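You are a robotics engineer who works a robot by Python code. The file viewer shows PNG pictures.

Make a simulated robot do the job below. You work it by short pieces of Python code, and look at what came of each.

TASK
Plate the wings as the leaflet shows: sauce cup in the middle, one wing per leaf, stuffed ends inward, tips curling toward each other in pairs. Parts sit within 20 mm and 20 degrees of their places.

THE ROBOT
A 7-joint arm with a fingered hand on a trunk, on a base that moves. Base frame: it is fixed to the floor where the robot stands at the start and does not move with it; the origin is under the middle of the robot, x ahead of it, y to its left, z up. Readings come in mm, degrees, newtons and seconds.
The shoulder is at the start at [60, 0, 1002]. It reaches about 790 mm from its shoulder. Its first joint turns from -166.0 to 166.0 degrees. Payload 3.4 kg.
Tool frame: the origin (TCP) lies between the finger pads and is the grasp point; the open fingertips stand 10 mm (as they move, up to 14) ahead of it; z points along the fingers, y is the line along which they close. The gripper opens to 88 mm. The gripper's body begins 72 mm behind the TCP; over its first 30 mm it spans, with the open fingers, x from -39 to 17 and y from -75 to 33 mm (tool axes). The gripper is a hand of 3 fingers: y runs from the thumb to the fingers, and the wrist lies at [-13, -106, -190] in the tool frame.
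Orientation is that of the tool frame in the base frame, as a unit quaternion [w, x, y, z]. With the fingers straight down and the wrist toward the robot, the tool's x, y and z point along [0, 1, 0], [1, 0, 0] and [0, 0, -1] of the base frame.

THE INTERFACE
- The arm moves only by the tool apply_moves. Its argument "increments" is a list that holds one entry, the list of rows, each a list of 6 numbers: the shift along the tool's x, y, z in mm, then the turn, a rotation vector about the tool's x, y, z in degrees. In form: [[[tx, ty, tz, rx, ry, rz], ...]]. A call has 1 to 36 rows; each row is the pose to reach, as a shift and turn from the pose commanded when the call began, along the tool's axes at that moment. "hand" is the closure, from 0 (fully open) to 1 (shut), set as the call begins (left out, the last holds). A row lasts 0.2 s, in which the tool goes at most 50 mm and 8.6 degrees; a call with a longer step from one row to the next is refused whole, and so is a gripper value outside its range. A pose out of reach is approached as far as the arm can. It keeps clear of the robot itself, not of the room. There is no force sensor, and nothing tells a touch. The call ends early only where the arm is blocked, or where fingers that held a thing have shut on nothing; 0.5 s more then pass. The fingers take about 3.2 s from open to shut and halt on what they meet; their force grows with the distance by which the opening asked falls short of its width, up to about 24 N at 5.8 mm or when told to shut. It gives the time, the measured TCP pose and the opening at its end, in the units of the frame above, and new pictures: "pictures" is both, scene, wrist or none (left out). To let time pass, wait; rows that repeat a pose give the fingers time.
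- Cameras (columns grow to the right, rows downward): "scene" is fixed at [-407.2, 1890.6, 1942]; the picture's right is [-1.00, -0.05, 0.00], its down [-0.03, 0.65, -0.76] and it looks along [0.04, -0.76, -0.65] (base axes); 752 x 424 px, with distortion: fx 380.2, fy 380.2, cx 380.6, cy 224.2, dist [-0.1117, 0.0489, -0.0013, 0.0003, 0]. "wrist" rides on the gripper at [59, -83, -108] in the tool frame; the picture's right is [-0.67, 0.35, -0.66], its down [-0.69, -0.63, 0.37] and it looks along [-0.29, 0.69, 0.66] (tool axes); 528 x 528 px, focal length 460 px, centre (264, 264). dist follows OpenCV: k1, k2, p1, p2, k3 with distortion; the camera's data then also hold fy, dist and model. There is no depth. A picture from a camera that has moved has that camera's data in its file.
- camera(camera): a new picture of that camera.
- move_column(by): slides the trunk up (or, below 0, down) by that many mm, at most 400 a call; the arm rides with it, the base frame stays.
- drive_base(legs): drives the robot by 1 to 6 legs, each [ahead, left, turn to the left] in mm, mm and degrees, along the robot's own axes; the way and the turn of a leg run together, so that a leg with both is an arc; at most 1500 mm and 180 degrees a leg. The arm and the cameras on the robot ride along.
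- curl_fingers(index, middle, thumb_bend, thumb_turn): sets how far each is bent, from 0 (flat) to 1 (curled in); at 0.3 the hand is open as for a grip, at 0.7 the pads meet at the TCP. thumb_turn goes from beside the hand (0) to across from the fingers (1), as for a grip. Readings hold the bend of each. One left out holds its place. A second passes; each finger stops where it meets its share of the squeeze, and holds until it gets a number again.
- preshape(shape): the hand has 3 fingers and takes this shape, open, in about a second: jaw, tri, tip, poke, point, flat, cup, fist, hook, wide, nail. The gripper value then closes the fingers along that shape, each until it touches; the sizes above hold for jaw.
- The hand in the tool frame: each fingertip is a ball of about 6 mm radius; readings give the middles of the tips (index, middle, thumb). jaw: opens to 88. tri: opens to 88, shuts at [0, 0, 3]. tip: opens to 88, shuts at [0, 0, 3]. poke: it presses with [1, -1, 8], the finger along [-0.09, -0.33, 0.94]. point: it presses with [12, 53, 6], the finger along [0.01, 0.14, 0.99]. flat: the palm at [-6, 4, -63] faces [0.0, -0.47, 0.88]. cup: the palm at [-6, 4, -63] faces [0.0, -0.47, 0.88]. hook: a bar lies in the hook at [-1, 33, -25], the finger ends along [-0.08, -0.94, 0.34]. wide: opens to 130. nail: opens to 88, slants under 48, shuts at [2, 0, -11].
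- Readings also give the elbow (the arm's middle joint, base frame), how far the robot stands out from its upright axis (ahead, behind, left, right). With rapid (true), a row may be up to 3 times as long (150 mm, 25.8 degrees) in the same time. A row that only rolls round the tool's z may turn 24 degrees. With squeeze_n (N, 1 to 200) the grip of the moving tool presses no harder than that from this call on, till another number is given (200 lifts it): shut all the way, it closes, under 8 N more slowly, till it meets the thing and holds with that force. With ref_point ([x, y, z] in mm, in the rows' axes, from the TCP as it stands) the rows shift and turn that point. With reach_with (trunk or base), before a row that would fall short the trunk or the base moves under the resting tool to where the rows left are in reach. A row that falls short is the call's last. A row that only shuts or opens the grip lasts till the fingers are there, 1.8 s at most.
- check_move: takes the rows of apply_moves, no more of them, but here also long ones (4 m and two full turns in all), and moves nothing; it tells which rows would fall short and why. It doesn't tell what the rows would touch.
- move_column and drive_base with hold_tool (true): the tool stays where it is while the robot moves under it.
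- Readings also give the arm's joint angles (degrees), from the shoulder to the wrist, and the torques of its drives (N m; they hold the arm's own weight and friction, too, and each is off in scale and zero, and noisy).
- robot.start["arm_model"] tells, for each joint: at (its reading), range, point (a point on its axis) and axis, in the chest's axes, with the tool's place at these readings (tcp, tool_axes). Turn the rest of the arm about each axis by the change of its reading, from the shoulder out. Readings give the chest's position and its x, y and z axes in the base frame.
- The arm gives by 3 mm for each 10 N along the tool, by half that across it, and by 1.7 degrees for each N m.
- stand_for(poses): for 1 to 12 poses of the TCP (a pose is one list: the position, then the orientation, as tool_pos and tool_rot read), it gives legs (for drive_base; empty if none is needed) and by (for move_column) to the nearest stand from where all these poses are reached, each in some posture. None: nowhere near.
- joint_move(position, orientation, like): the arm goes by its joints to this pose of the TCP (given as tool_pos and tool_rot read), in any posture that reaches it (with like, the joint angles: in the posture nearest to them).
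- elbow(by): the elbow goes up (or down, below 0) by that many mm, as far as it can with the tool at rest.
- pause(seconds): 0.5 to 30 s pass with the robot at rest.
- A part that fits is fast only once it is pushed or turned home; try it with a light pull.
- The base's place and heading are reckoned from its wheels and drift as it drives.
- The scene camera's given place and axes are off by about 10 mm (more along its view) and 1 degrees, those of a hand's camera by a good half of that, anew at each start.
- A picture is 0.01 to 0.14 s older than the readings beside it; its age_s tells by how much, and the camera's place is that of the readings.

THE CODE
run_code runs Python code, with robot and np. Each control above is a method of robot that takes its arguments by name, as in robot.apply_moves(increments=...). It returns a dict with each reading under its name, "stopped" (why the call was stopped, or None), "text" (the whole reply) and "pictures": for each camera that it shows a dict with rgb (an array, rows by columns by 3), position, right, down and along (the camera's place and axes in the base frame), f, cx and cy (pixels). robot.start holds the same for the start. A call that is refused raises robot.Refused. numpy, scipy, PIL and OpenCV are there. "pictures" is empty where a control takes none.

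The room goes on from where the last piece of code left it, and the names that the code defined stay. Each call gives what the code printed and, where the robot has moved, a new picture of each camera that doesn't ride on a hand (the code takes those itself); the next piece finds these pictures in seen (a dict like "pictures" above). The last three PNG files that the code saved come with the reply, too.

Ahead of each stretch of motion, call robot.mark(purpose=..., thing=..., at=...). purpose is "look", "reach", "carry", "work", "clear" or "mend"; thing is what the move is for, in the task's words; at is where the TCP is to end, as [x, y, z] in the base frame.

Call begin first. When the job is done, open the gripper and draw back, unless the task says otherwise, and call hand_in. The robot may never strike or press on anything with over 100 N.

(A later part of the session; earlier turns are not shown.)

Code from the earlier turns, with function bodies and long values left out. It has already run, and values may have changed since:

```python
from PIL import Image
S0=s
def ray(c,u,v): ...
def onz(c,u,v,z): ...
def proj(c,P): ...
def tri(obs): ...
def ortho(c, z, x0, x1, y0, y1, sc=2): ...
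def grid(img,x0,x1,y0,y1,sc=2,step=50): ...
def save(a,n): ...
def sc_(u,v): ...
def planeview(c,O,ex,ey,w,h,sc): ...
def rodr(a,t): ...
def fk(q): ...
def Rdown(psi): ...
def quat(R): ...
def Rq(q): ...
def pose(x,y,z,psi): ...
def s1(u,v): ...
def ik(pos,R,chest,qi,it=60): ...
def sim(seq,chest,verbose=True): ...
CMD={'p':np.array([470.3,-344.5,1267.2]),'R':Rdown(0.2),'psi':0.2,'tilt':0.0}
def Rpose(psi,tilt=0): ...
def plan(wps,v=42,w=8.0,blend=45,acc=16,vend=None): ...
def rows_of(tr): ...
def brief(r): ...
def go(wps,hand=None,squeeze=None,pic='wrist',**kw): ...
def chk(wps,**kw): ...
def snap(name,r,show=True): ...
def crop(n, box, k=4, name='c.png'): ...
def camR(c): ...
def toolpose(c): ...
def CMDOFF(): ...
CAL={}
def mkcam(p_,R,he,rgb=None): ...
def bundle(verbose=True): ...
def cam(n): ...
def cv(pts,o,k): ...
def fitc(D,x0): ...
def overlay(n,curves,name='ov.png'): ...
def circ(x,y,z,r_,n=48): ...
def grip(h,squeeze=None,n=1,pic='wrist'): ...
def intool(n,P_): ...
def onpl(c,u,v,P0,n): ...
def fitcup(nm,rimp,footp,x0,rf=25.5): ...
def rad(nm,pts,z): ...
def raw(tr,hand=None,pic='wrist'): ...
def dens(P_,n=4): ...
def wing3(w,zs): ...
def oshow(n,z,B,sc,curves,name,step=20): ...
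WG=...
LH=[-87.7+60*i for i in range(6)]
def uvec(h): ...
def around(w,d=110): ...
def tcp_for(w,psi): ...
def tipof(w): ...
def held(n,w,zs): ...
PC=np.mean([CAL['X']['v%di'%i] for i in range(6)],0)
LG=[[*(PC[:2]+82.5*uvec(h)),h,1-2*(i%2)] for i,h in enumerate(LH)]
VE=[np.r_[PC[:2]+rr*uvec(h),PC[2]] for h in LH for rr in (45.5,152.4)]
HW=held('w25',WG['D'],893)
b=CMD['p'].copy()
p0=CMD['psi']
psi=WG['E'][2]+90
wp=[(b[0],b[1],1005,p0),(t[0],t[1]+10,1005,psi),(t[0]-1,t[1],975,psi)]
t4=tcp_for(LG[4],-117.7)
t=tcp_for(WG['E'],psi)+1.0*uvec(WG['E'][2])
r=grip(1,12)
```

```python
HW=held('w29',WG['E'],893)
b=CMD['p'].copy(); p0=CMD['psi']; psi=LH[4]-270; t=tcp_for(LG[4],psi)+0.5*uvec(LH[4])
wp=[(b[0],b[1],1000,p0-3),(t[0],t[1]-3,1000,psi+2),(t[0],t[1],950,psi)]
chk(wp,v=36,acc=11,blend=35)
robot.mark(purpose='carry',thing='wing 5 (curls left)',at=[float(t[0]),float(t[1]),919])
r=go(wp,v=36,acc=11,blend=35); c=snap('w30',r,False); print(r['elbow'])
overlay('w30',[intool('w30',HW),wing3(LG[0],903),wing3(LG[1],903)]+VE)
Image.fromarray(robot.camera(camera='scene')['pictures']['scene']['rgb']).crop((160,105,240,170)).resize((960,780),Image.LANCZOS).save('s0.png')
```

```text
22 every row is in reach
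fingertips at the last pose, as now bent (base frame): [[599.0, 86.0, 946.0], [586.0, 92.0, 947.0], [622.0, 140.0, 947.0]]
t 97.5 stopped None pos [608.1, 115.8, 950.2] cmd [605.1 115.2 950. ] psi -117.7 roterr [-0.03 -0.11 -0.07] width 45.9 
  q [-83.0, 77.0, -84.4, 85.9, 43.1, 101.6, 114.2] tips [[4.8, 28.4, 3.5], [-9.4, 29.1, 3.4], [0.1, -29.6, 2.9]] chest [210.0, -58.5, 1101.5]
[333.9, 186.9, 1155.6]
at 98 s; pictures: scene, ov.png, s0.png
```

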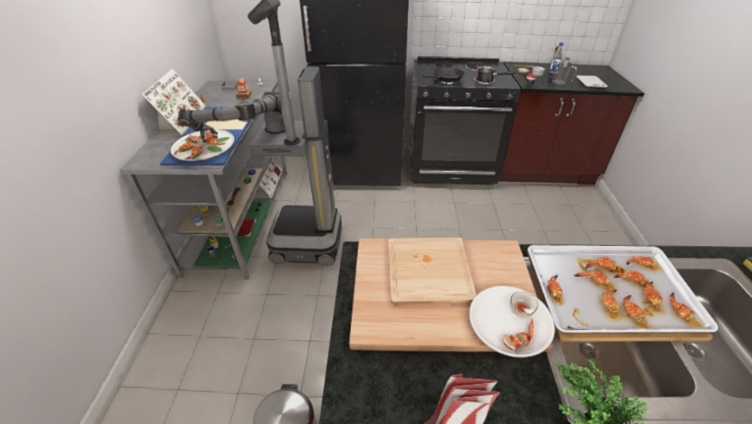

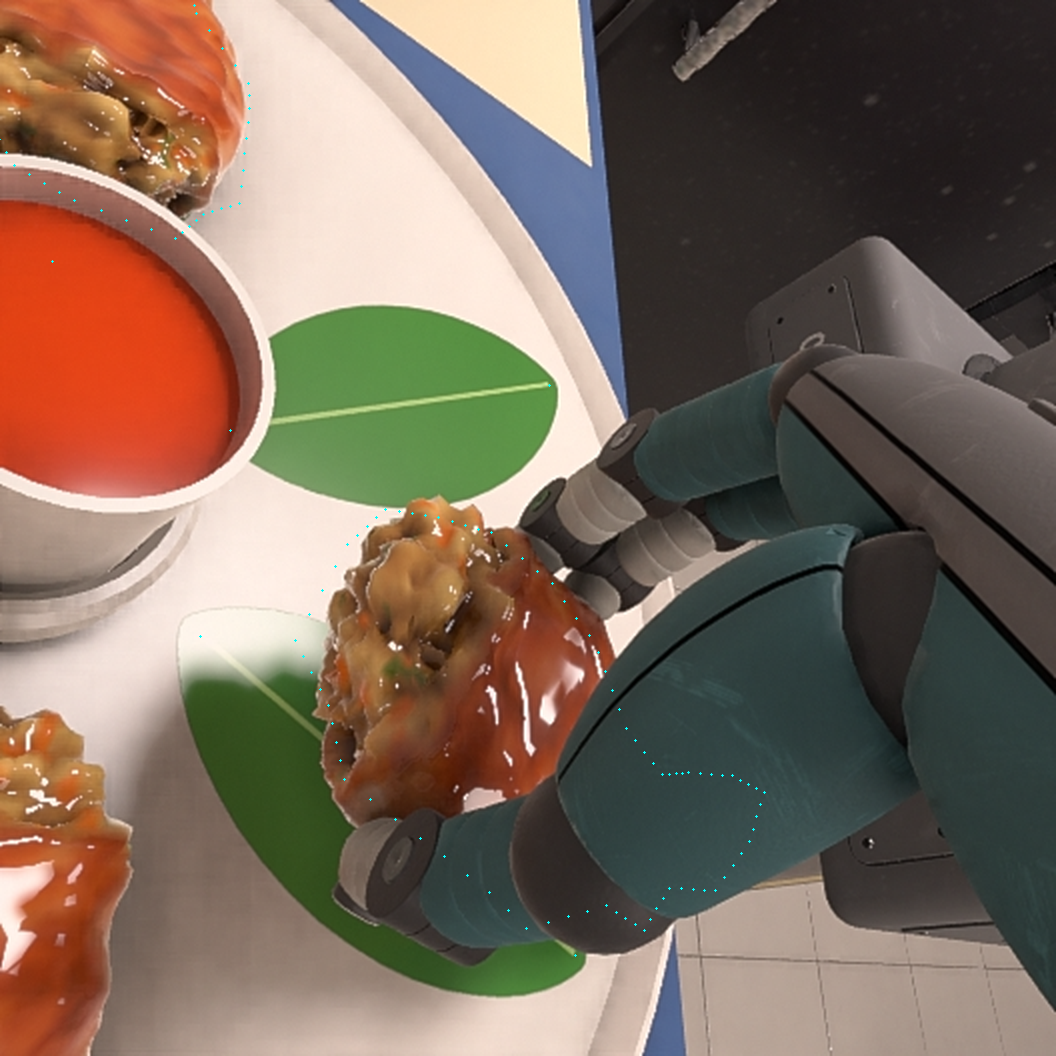

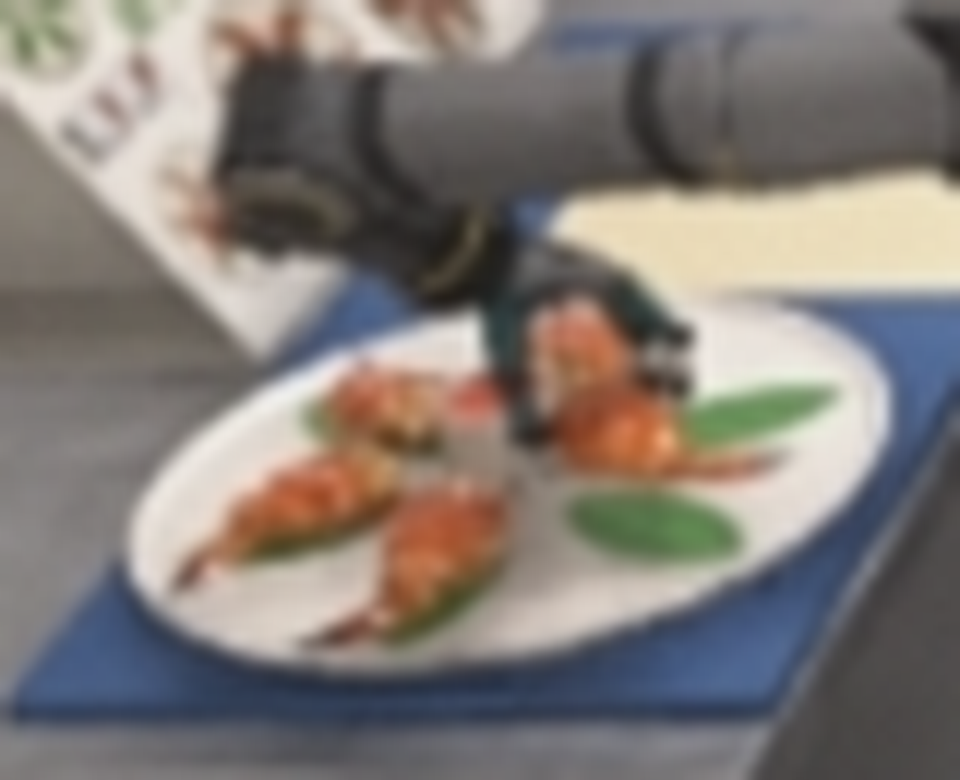

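```python
r=go([(t[0]-0.5,t[1]-1,918.7,psi-1)],pic='none',v=16,acc=7)
robot.mark(purpose='clear',thing='wing 5 (curls left)',at=[float(t[0]),float(t[1]),995])
r=grip(0.28); c=snap('w31',r,False)
overlay('w31',[wing3(LG[4],903),wing3(LG[3],903),wing3(LG[0],903)]+VE,'ov0.png')
assert r['stopped'] is None and r['width']>60
b=CMD['p'].copy(); p0=CMD['psi']; psi=WG['F'][2]-270; t=tcp_for(WG['F'],psi)
wp=[(b[0],b[1],995,p0),(t[0]+2,t[1]+10,995,psi),(t[0]+1,t[1],972,psi)]
t5=tcp_for(LG[5],-57.7)
chk(wp+[(*t,910,psi),(*t,995,psi),(*t5,995,-57.7),(*t5,919,-57.7)],blend=35)
robot.mark(purpose='reach',thing='wing 6 (curls right)',at=[float(t[0]),float(t[1]),910])
r=go(wp,blend=35); c=snap('w32',r,False); print(r['elbow'])
overlay('w32',[wing3(WG['F'],893),CAL['X']['tipF'],CAL['X']['bNR']])
oshow('w32',911,around(WG['F']),4,[wing3(WG['F'],893)],'o1.png')
```

```text
t 98.8 stopped None pos [608.0, 113.3, 920.1] cmd [604.6 114.2 918.7] psi -118.7 roterr [-0.14 -0.08 -0.01] width 46.2 
  q [-82.4, 79.3, -81.3, 86.4, 45.5, 98.8, 116.2] tips [[4.8, 28.4, 3.5], [-9.4, 29.1, 3.4], [0.1, -29.6, 2.9]] chest [209.9, -58.5, 1101.5]
t 100.0 stopped None pos [607.7, 113.2, 919.6] cmd [604.6 114.2 918.7] psi -118.7 roterr [-0.14 -0.08 -0.01] width 64.2 
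  q [-82.4, 79.3, -81.3, 86.5, 45.5, 98.8, 116.2] tips [[5.2, 37.5, 4.1], [-8.6, 37.4, 3.4], [-0.1, -39.5, 2.8]] chest [209.9, -58.5, 1101.5]
36 every row is in reach
fingertips at the last pose, as now bent (base frame): [[636.0, 4.0, 915.0], [624.0, -2.0, 915.0], [591.0, 67.0, 916.0]]
t 104.6 stopped None pos [560.3, -397.9, 972.9] cmd [ 555.5 -396.7  972. ] psi -182.0 roterr [-0.09 -0.24  0.06] width 63.9 
  q [4.1, 76.6, -82.7, 65.8, 40.3, 102.8, 109.6] tips [[4.8, 38.0, 4.4], [-8.6, 37.4, 3.4], [-0.4, -38.4, 3.5]] chest [210.4, -60.3, 1102.7]
[521.5, -112.1, 1158.1]
at 105 s; pictures: scene, ov0.png, ov.png, o1.png
```

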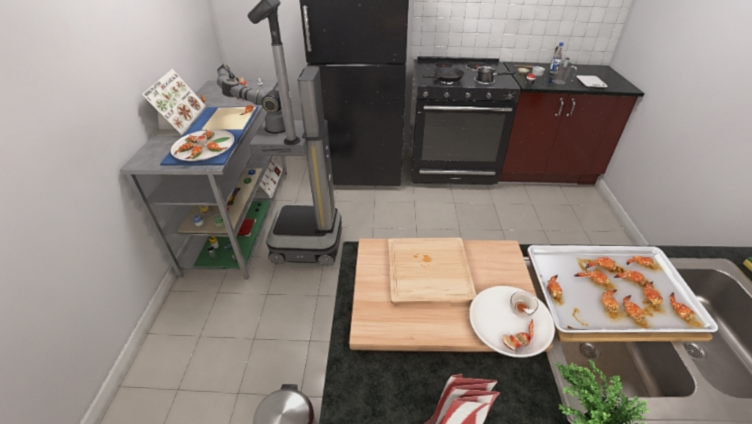

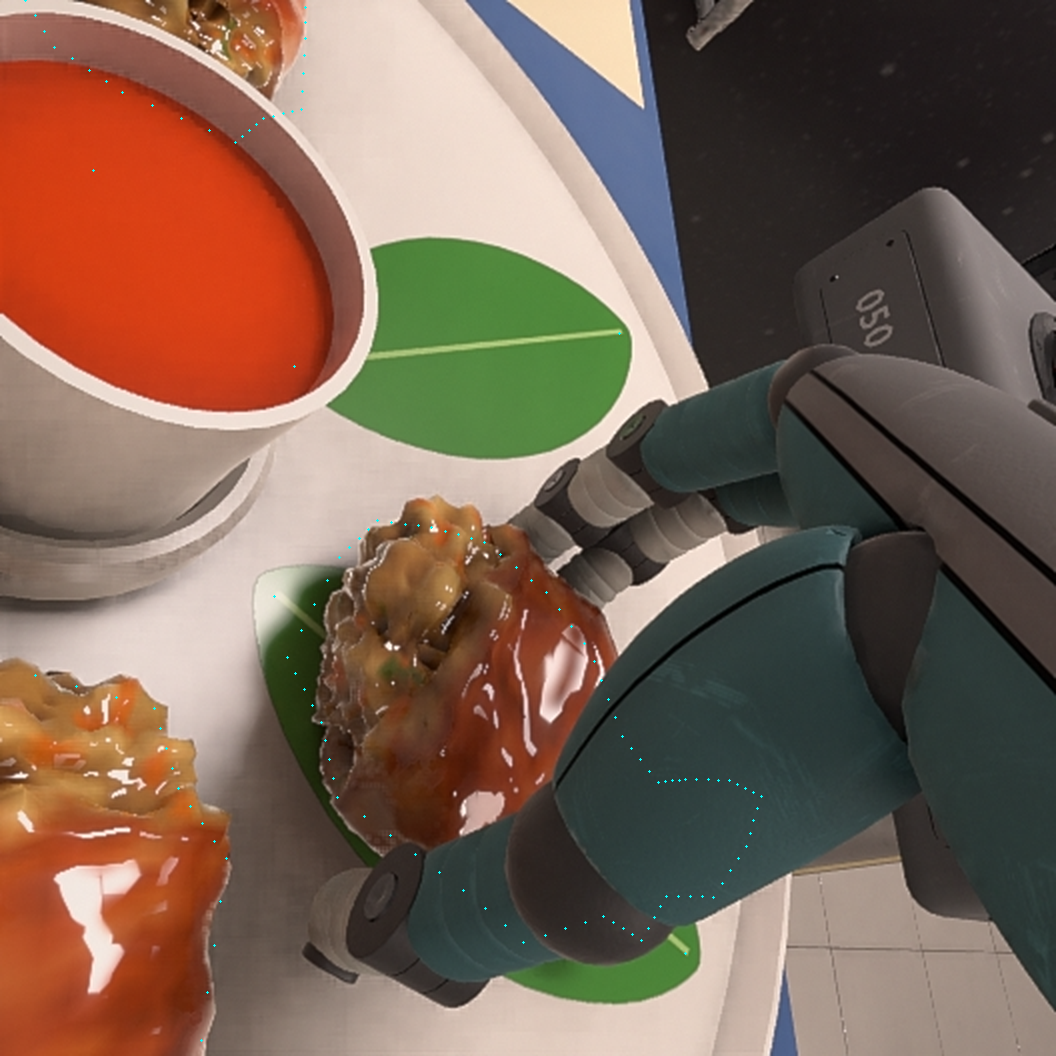

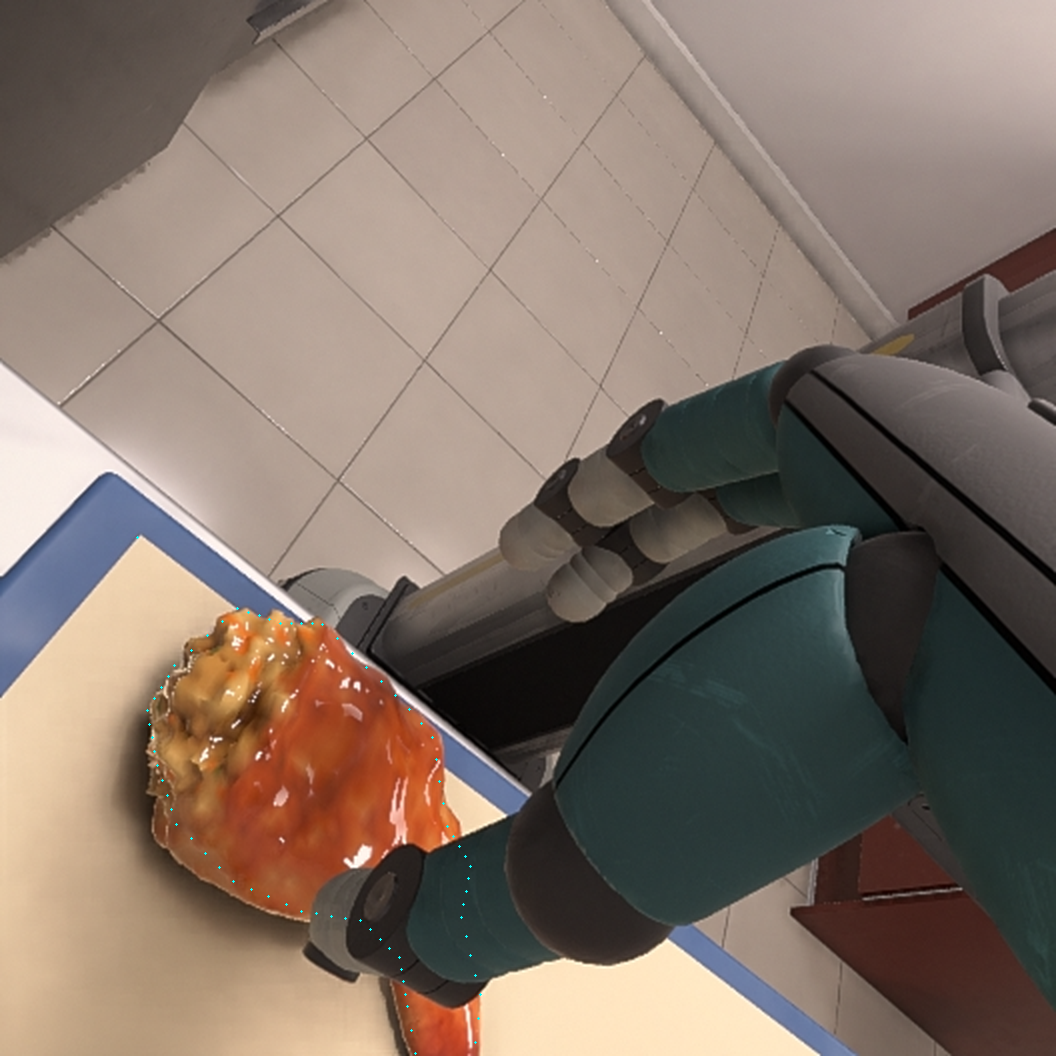

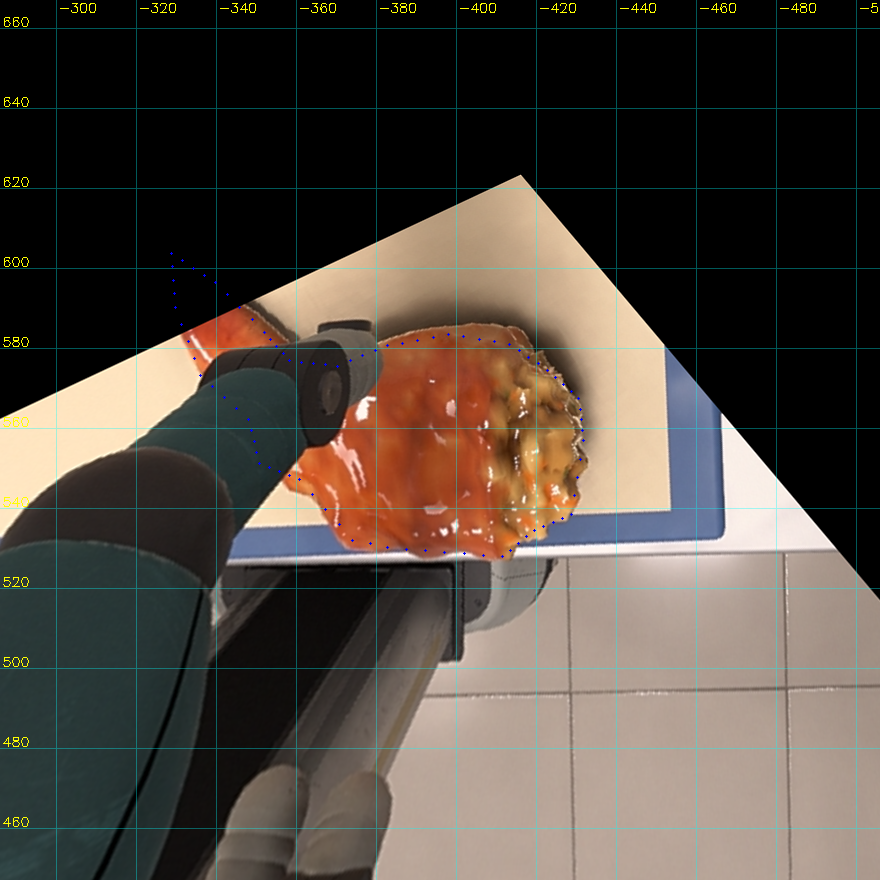

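```python
WG['F'][0]+=1
r=go([(t[0]+0.5,t[1]+0.8,909.3,psi,0)],hand=0.15,pic='none',acc=9)
r=grip(1,12); c=snap('w33',r,False)
overlay('w33',[wing3(WG['F'],893),CAL['X']['tipF']])
```

```text
t 106.1 stopped None pos [556.5, -397.0, 910.8] cmd [ 555.  -395.9  909.3] psi -182.0 roterr [-0.09 -0.24  0.06] width 76.0 
  q [3.7, 81.4, -77.9, 68.1, 43.3, 96.5, 112.5] tips [[5.2, 45.1, 3.1], [-8.8, 42.4, 3.9], [-0.2, -44.2, 2.7]] chest [210.4, -60.4, 1102.7]
t 108.1 stopped None pos [556.5, -397.1, 910.9] cmd [ 555.  -395.9  909.3] psi -182.0 roterr [-0.09 -0.24  0.06] width 45.7 
  q [3.7, 81.4, -77.9, 68.1, 43.3, 96.5, 112.5] tips [[5.0, 28.0, 2.9], [-9.4, 29.9, 2.4], [0.9, -31.6, 3.7]] chest [210.4, -60.4, 1102.7]
at 108 s; pictures: scene, ov.png
```

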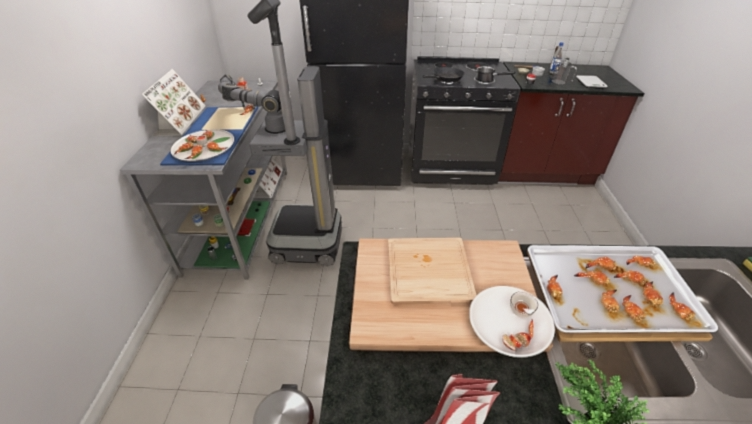

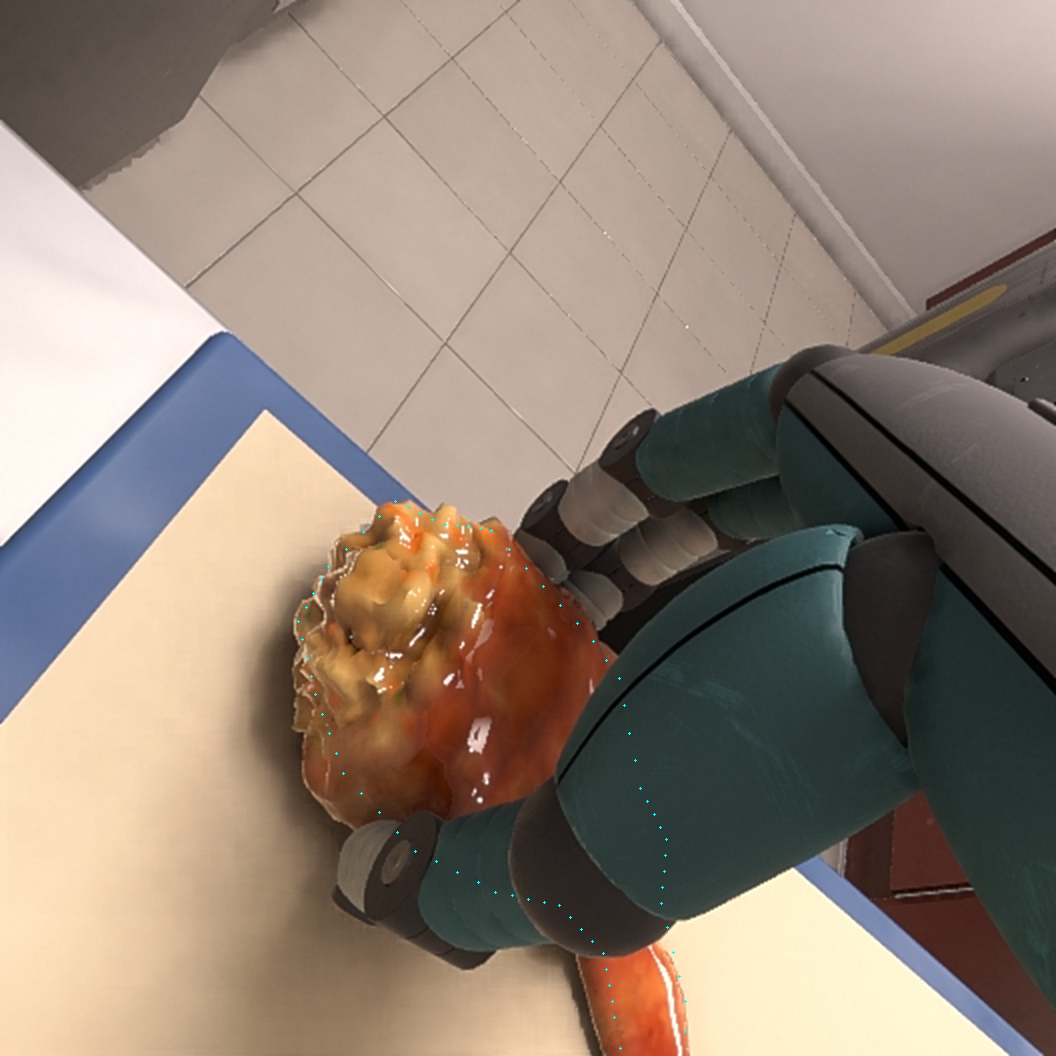

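```python
HW=held('w33',WG['F'],893)
b=CMD['p'].copy(); p0=CMD['psi']; psi=LH[5]-270; t=tcp_for(LG[5],psi)+1.0*uvec(LH[5])+1.0*uvec(psi)
wp=[(b[0],b[1],990,p0+3),(t[0],t[1]-3,990,psi-2),(t[0],t[1],952,psi)]
chk(wp,v=36,acc=11,blend=35)
robot.mark(purpose='carry',thing='wing 6 (curls right)',at=[float(t[0]),float(t[1]),919])
r=go(wp,v=36,acc=11,blend=35); c=snap('w34',r,False); print(r['elbow'])
overlay('w34',[intool('w34',HW)]+[wing3(LG[i],903) for i in range(5)]+VE)
```

```text
21 every row is in reach
fingertips at the last pose, as now bent (base frame): [[630.0, 11.0, 949.0], [619.0, 3.0, 949.0], [595.0, 59.0, 949.0]]
t 113.4 stopped None pos [610.3, 33.5, 952.7] cmd [608.4  33.7 952. ] psi -57.7 roterr [ 0.21 -0.3  -0.14] width 45.1 
  q [-104.2, 62.4, -87.9, 125.3, 36.3, 47.9, 57.1] tips [[5.0, 28.0, 2.9], [-8.8, 28.0, 2.2], [0.7, -31.1, 3.0]] chest [209.7, -59.3, 1102.5]
[247.7, 171.2, 1217.6]
at 113 s; pictures: scene, ov.png
```

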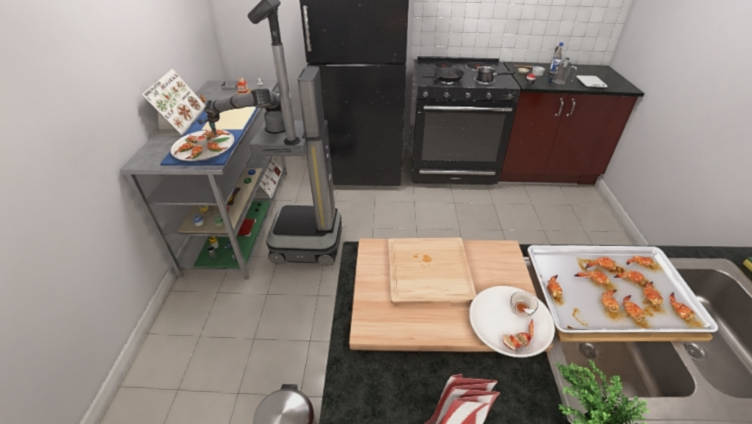

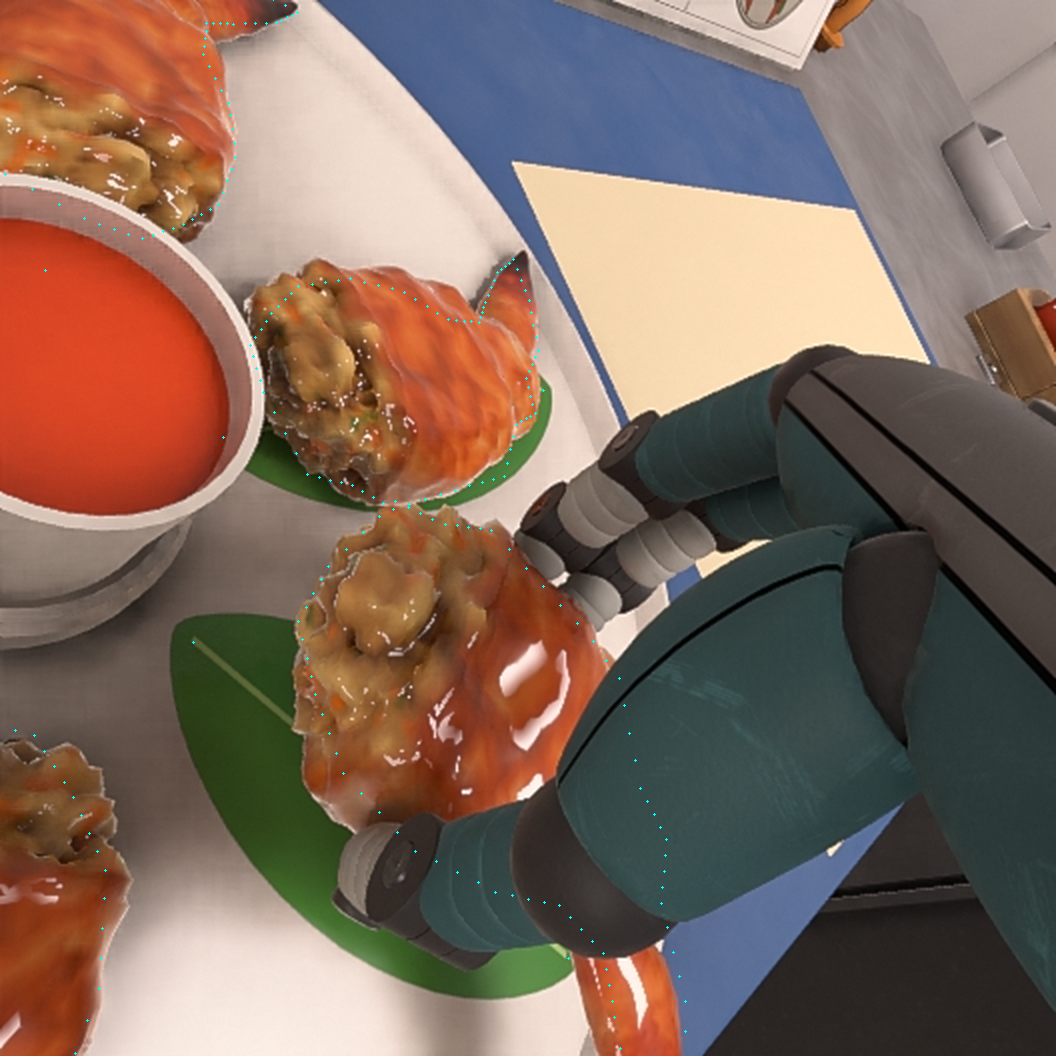

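```python
r=go([(t[0]-0.5,t[1]-1,919,psi+1)],pic='none',v=16,acc=7)
robot.mark(purpose='clear',thing='wing 6 (curls right)',at=[480,235,1115])
r=grip(0.28); c=snap('w35',r,False)
overlay('w35',[wing3(LG[i],903) for i in range(6)]+VE,'ov0.png')
assert r['stopped'] is None and r['width']>60
b=CMD['p'].copy(); p0=CMD['psi']
wp=[(b[0],b[1],1005,p0),(480,235,1115,-50)]
res_=robot.check_move(increments=[rows_of(plan(wp,blend=35))]); print(res_['text'])
if 'every row is in reach' in res_['text']:
    r=go(wp,blend=35); c=snap('w36',r,True); print(r['elbow'])
    oshow('w36',918,(480,880,-125,275),2.6,[wing3(LG[i],903) for i in range(6)]+[circ(PC[0],PC[1],949,26.7)],'o1.png',50)
```

```text
t 114.7 stopped None pos [611.0, 32.2, 919.9] cmd [607.9  32.7 919. ] psi -56.7 roterr [ 0.03 -0.11 -0.2 ] width 45.1 
  q [-101.8, 63.4, -81.7, 126.4, 39.3, 42.5, 57.4] tips [[5.0, 28.0, 2.9], [-8.8, 28.0, 2.2], [0.7, -31.1, 3.0]] chest [209.7, -59.3, 1102.5]
t 115.8 stopped None pos [610.5, 32.3, 919.7] cmd [607.9  32.7 919. ] psi -56.7 roterr [ 0.07 -0.22 -0.2 ] width 64.6 
  q [-101.9, 63.4, -81.7, 126.5, 39.4, 42.5, 57.5] tips [[5.6, 36.9, 2.9], [-9.4, 37.8, 4.0], [0.4, -38.5, 3.1]] chest [209.7, -59.3, 1102.5]
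every row is in reach
fingertips at the last pose, as now bent (base frame): [[510.0, 209.0, 1112.0], [500.0, 199.0, 1111.0], [458.0, 264.0, 1112.0]]
t 119.3 stopped None pos [482.7, 235.0, 1115.4] cmd [ 480.  235. 1115.] psi -50.0 roterr [-0.15  0.07 -0.12] width 64.7 
  q [-126.3, 23.6, -70.5, 94.3, -13.2, 88.4, 107.2] tips [[5.6, 36.9, 2.9], [-9.4, 37.8, 4.0], [0.4, -38.5, 3.1]] chest [209.5, -59.3, 1102.7]
[230.9, 50.4, 1336.5]
at 119 s; pictures: scene, ov0.png, w36.png, o1.png
```

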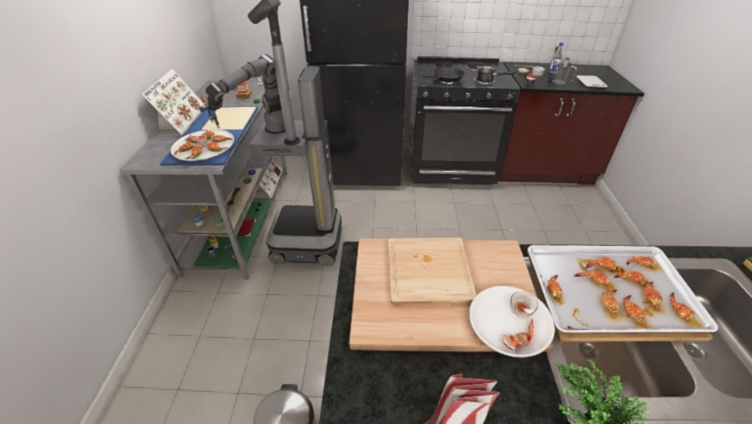

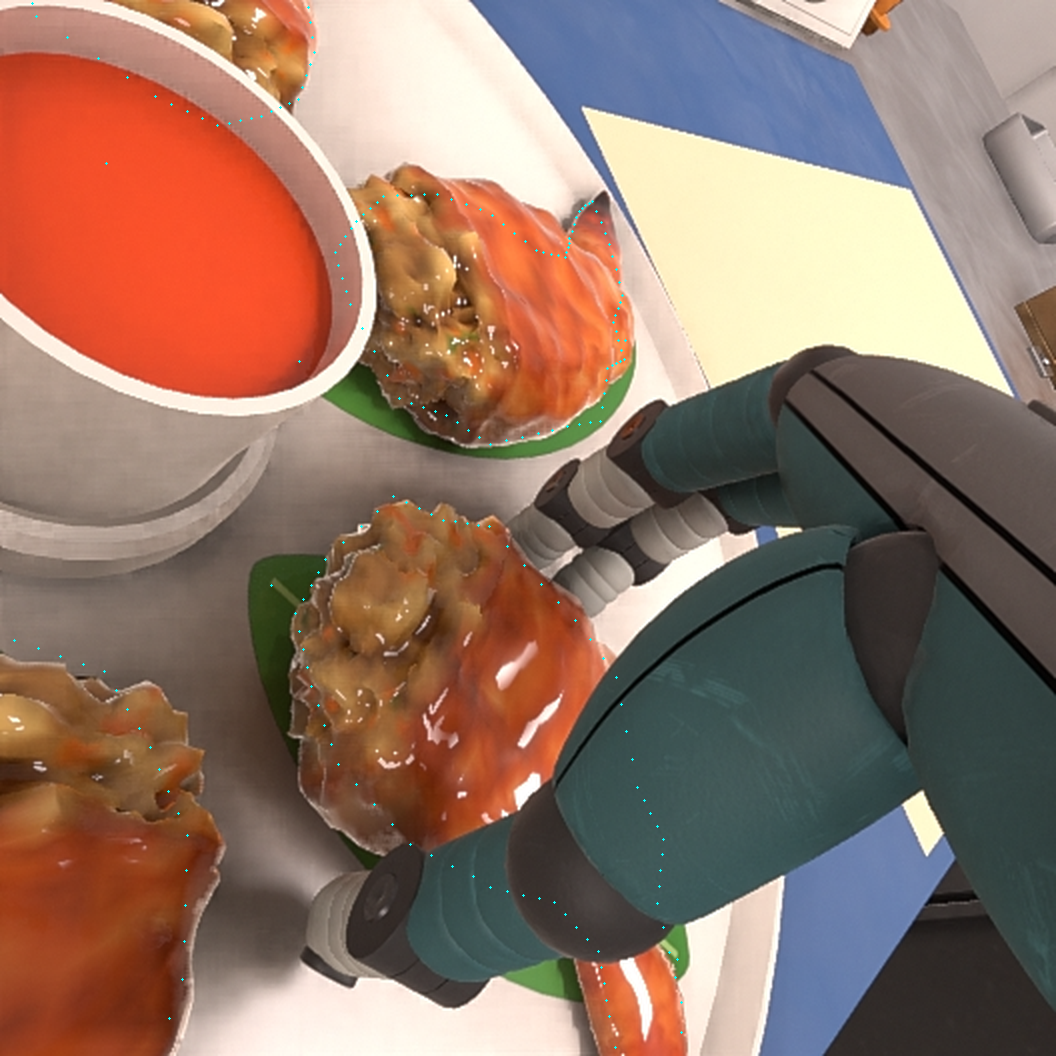

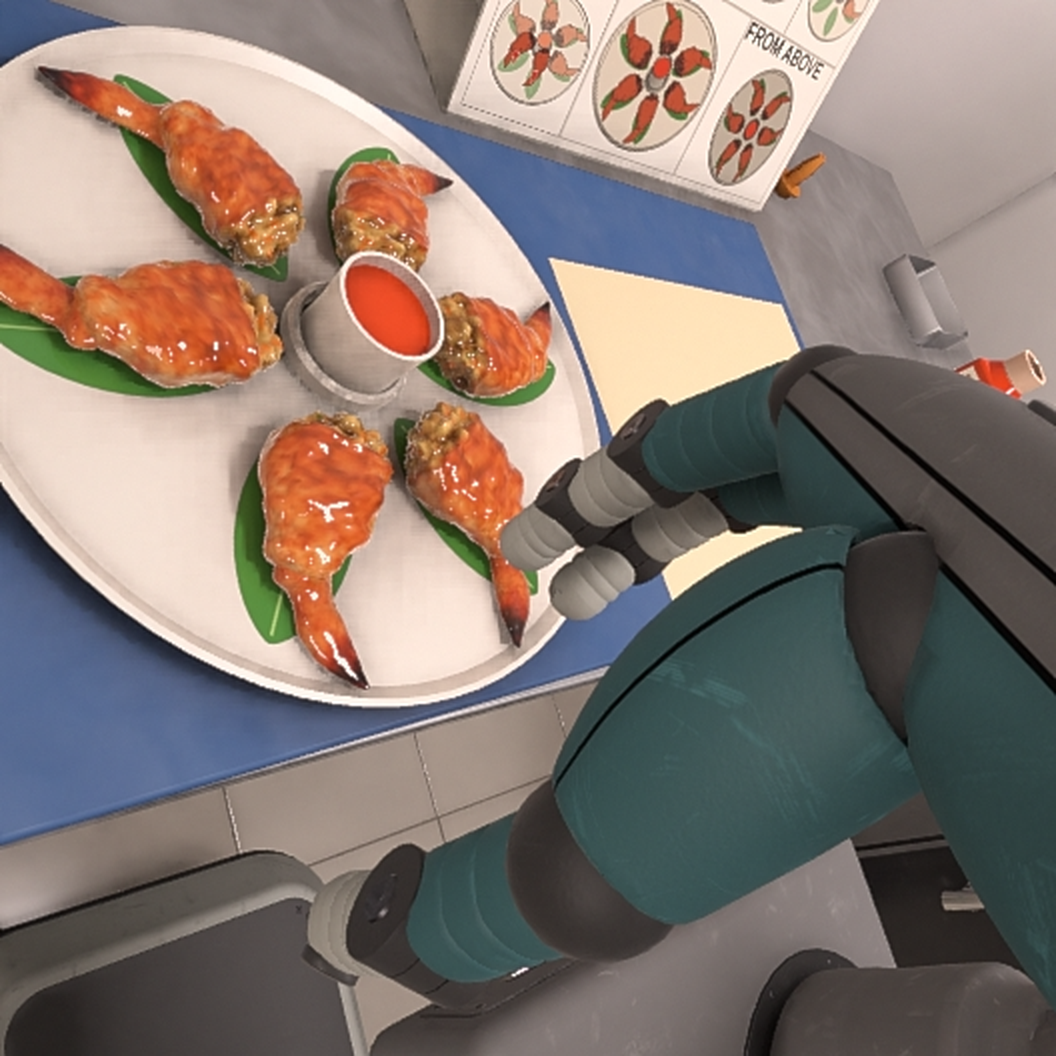

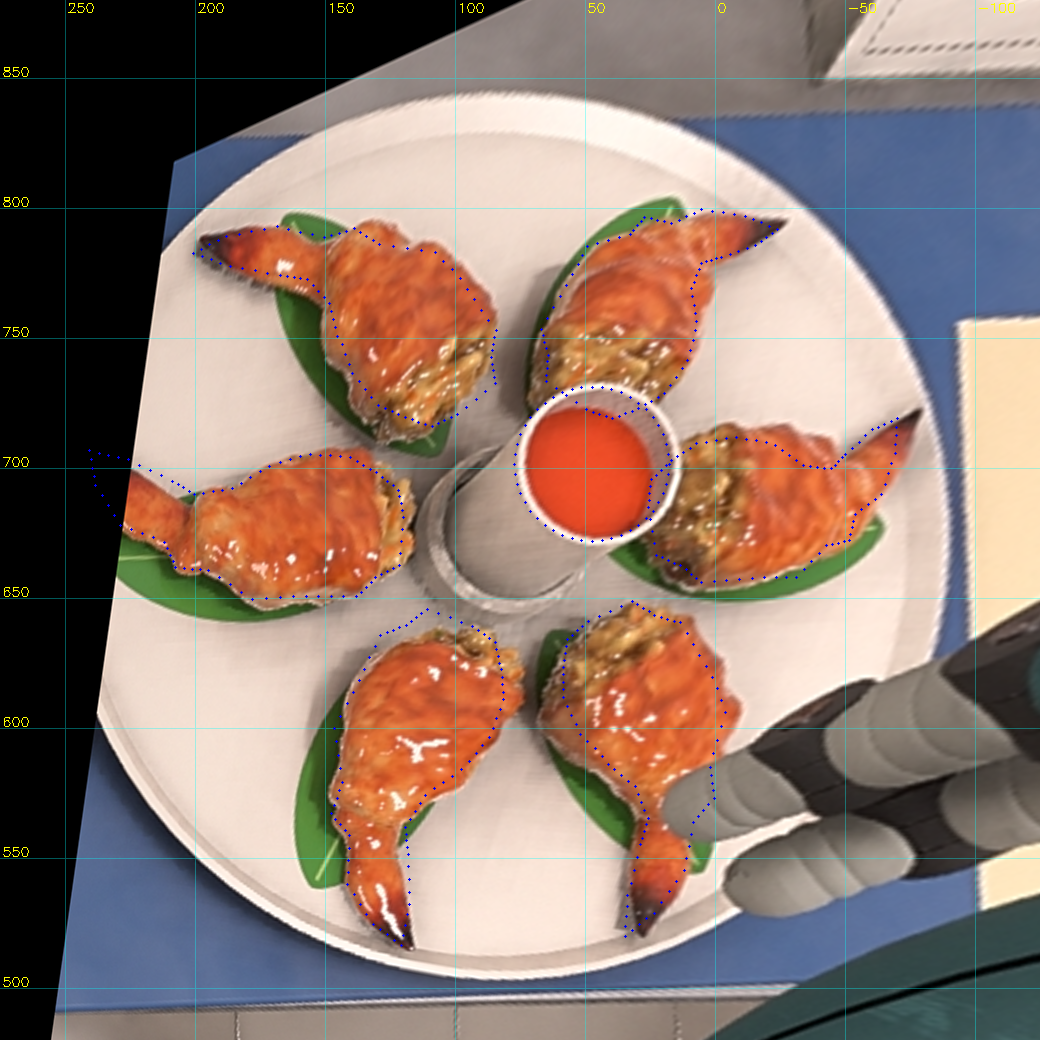

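```python
robot.mark(purpose='clear',thing='platter',at=[482,234,1115])
r=grip(0,pic='both'); c=snap('w37',r,False)
for i,(u,v) in {0:(550,301),1:(453,181),2:(38,70),4:(369,688),5:(518,648)}.items():
    print(i,np.round(onz(cam('w36'),u/2,v/2,911.5)[:2]-tipof(LG[i]),1))
print(3,np.round(onz(cam('w27'),251/2,262/2,911.5)[:2]-tipof(LG[3]),1))
a=[np.array(Image.fromarray(x).crop((110,50,310,290)).resize((800,960),Image.LANCZOS)) for x in (S0['rgb'],r['pictures']['scene']['rgb'])]
save(np.hstack(a),'s0.png')
```

```text
t 120.5 stopped None pos [482.9, 234.9, 1115.3] cmd [ 480.  235. 1115.] psi -50.0 roterr [-0.07 -0.15 -0.12] width 81.8 
  q [-126.3, 23.6, -70.6, 94.3, -13.2, 88.3, 107.2] tips [[4.7, 45.5, 3.1], [-8.8, 49.9, 3.8], [-1.0, -50.8, 0.3]] chest [209.4, -59.3, 1102.7]
0 [ 2.6 -6.8]
1 [ 0.8 -0.1]
2 [ 1.6 -0.7]
4 [-2.  -2.4]
5 [-0.7 -3.1]
3 [-0.7  0.2]
at 121 s; pictures: scene, s0.png
```

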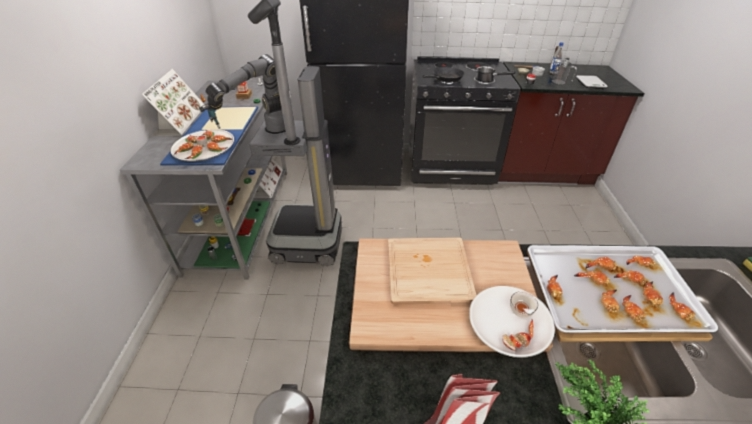

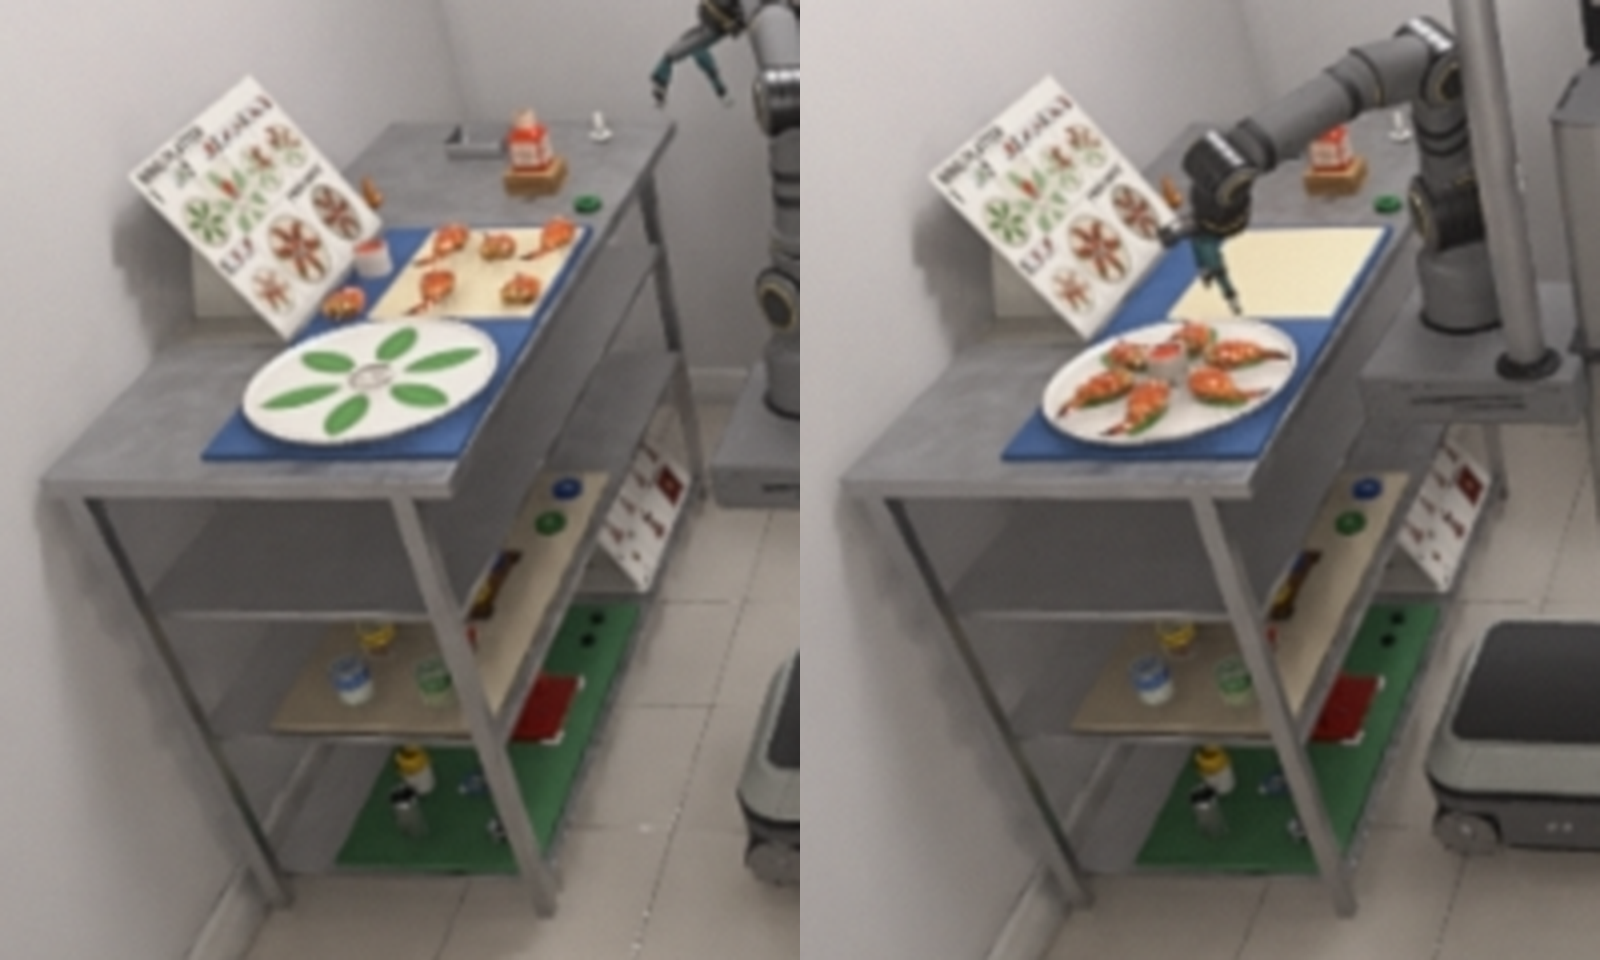

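Request:
hand_in()

```text
Handed in.
```

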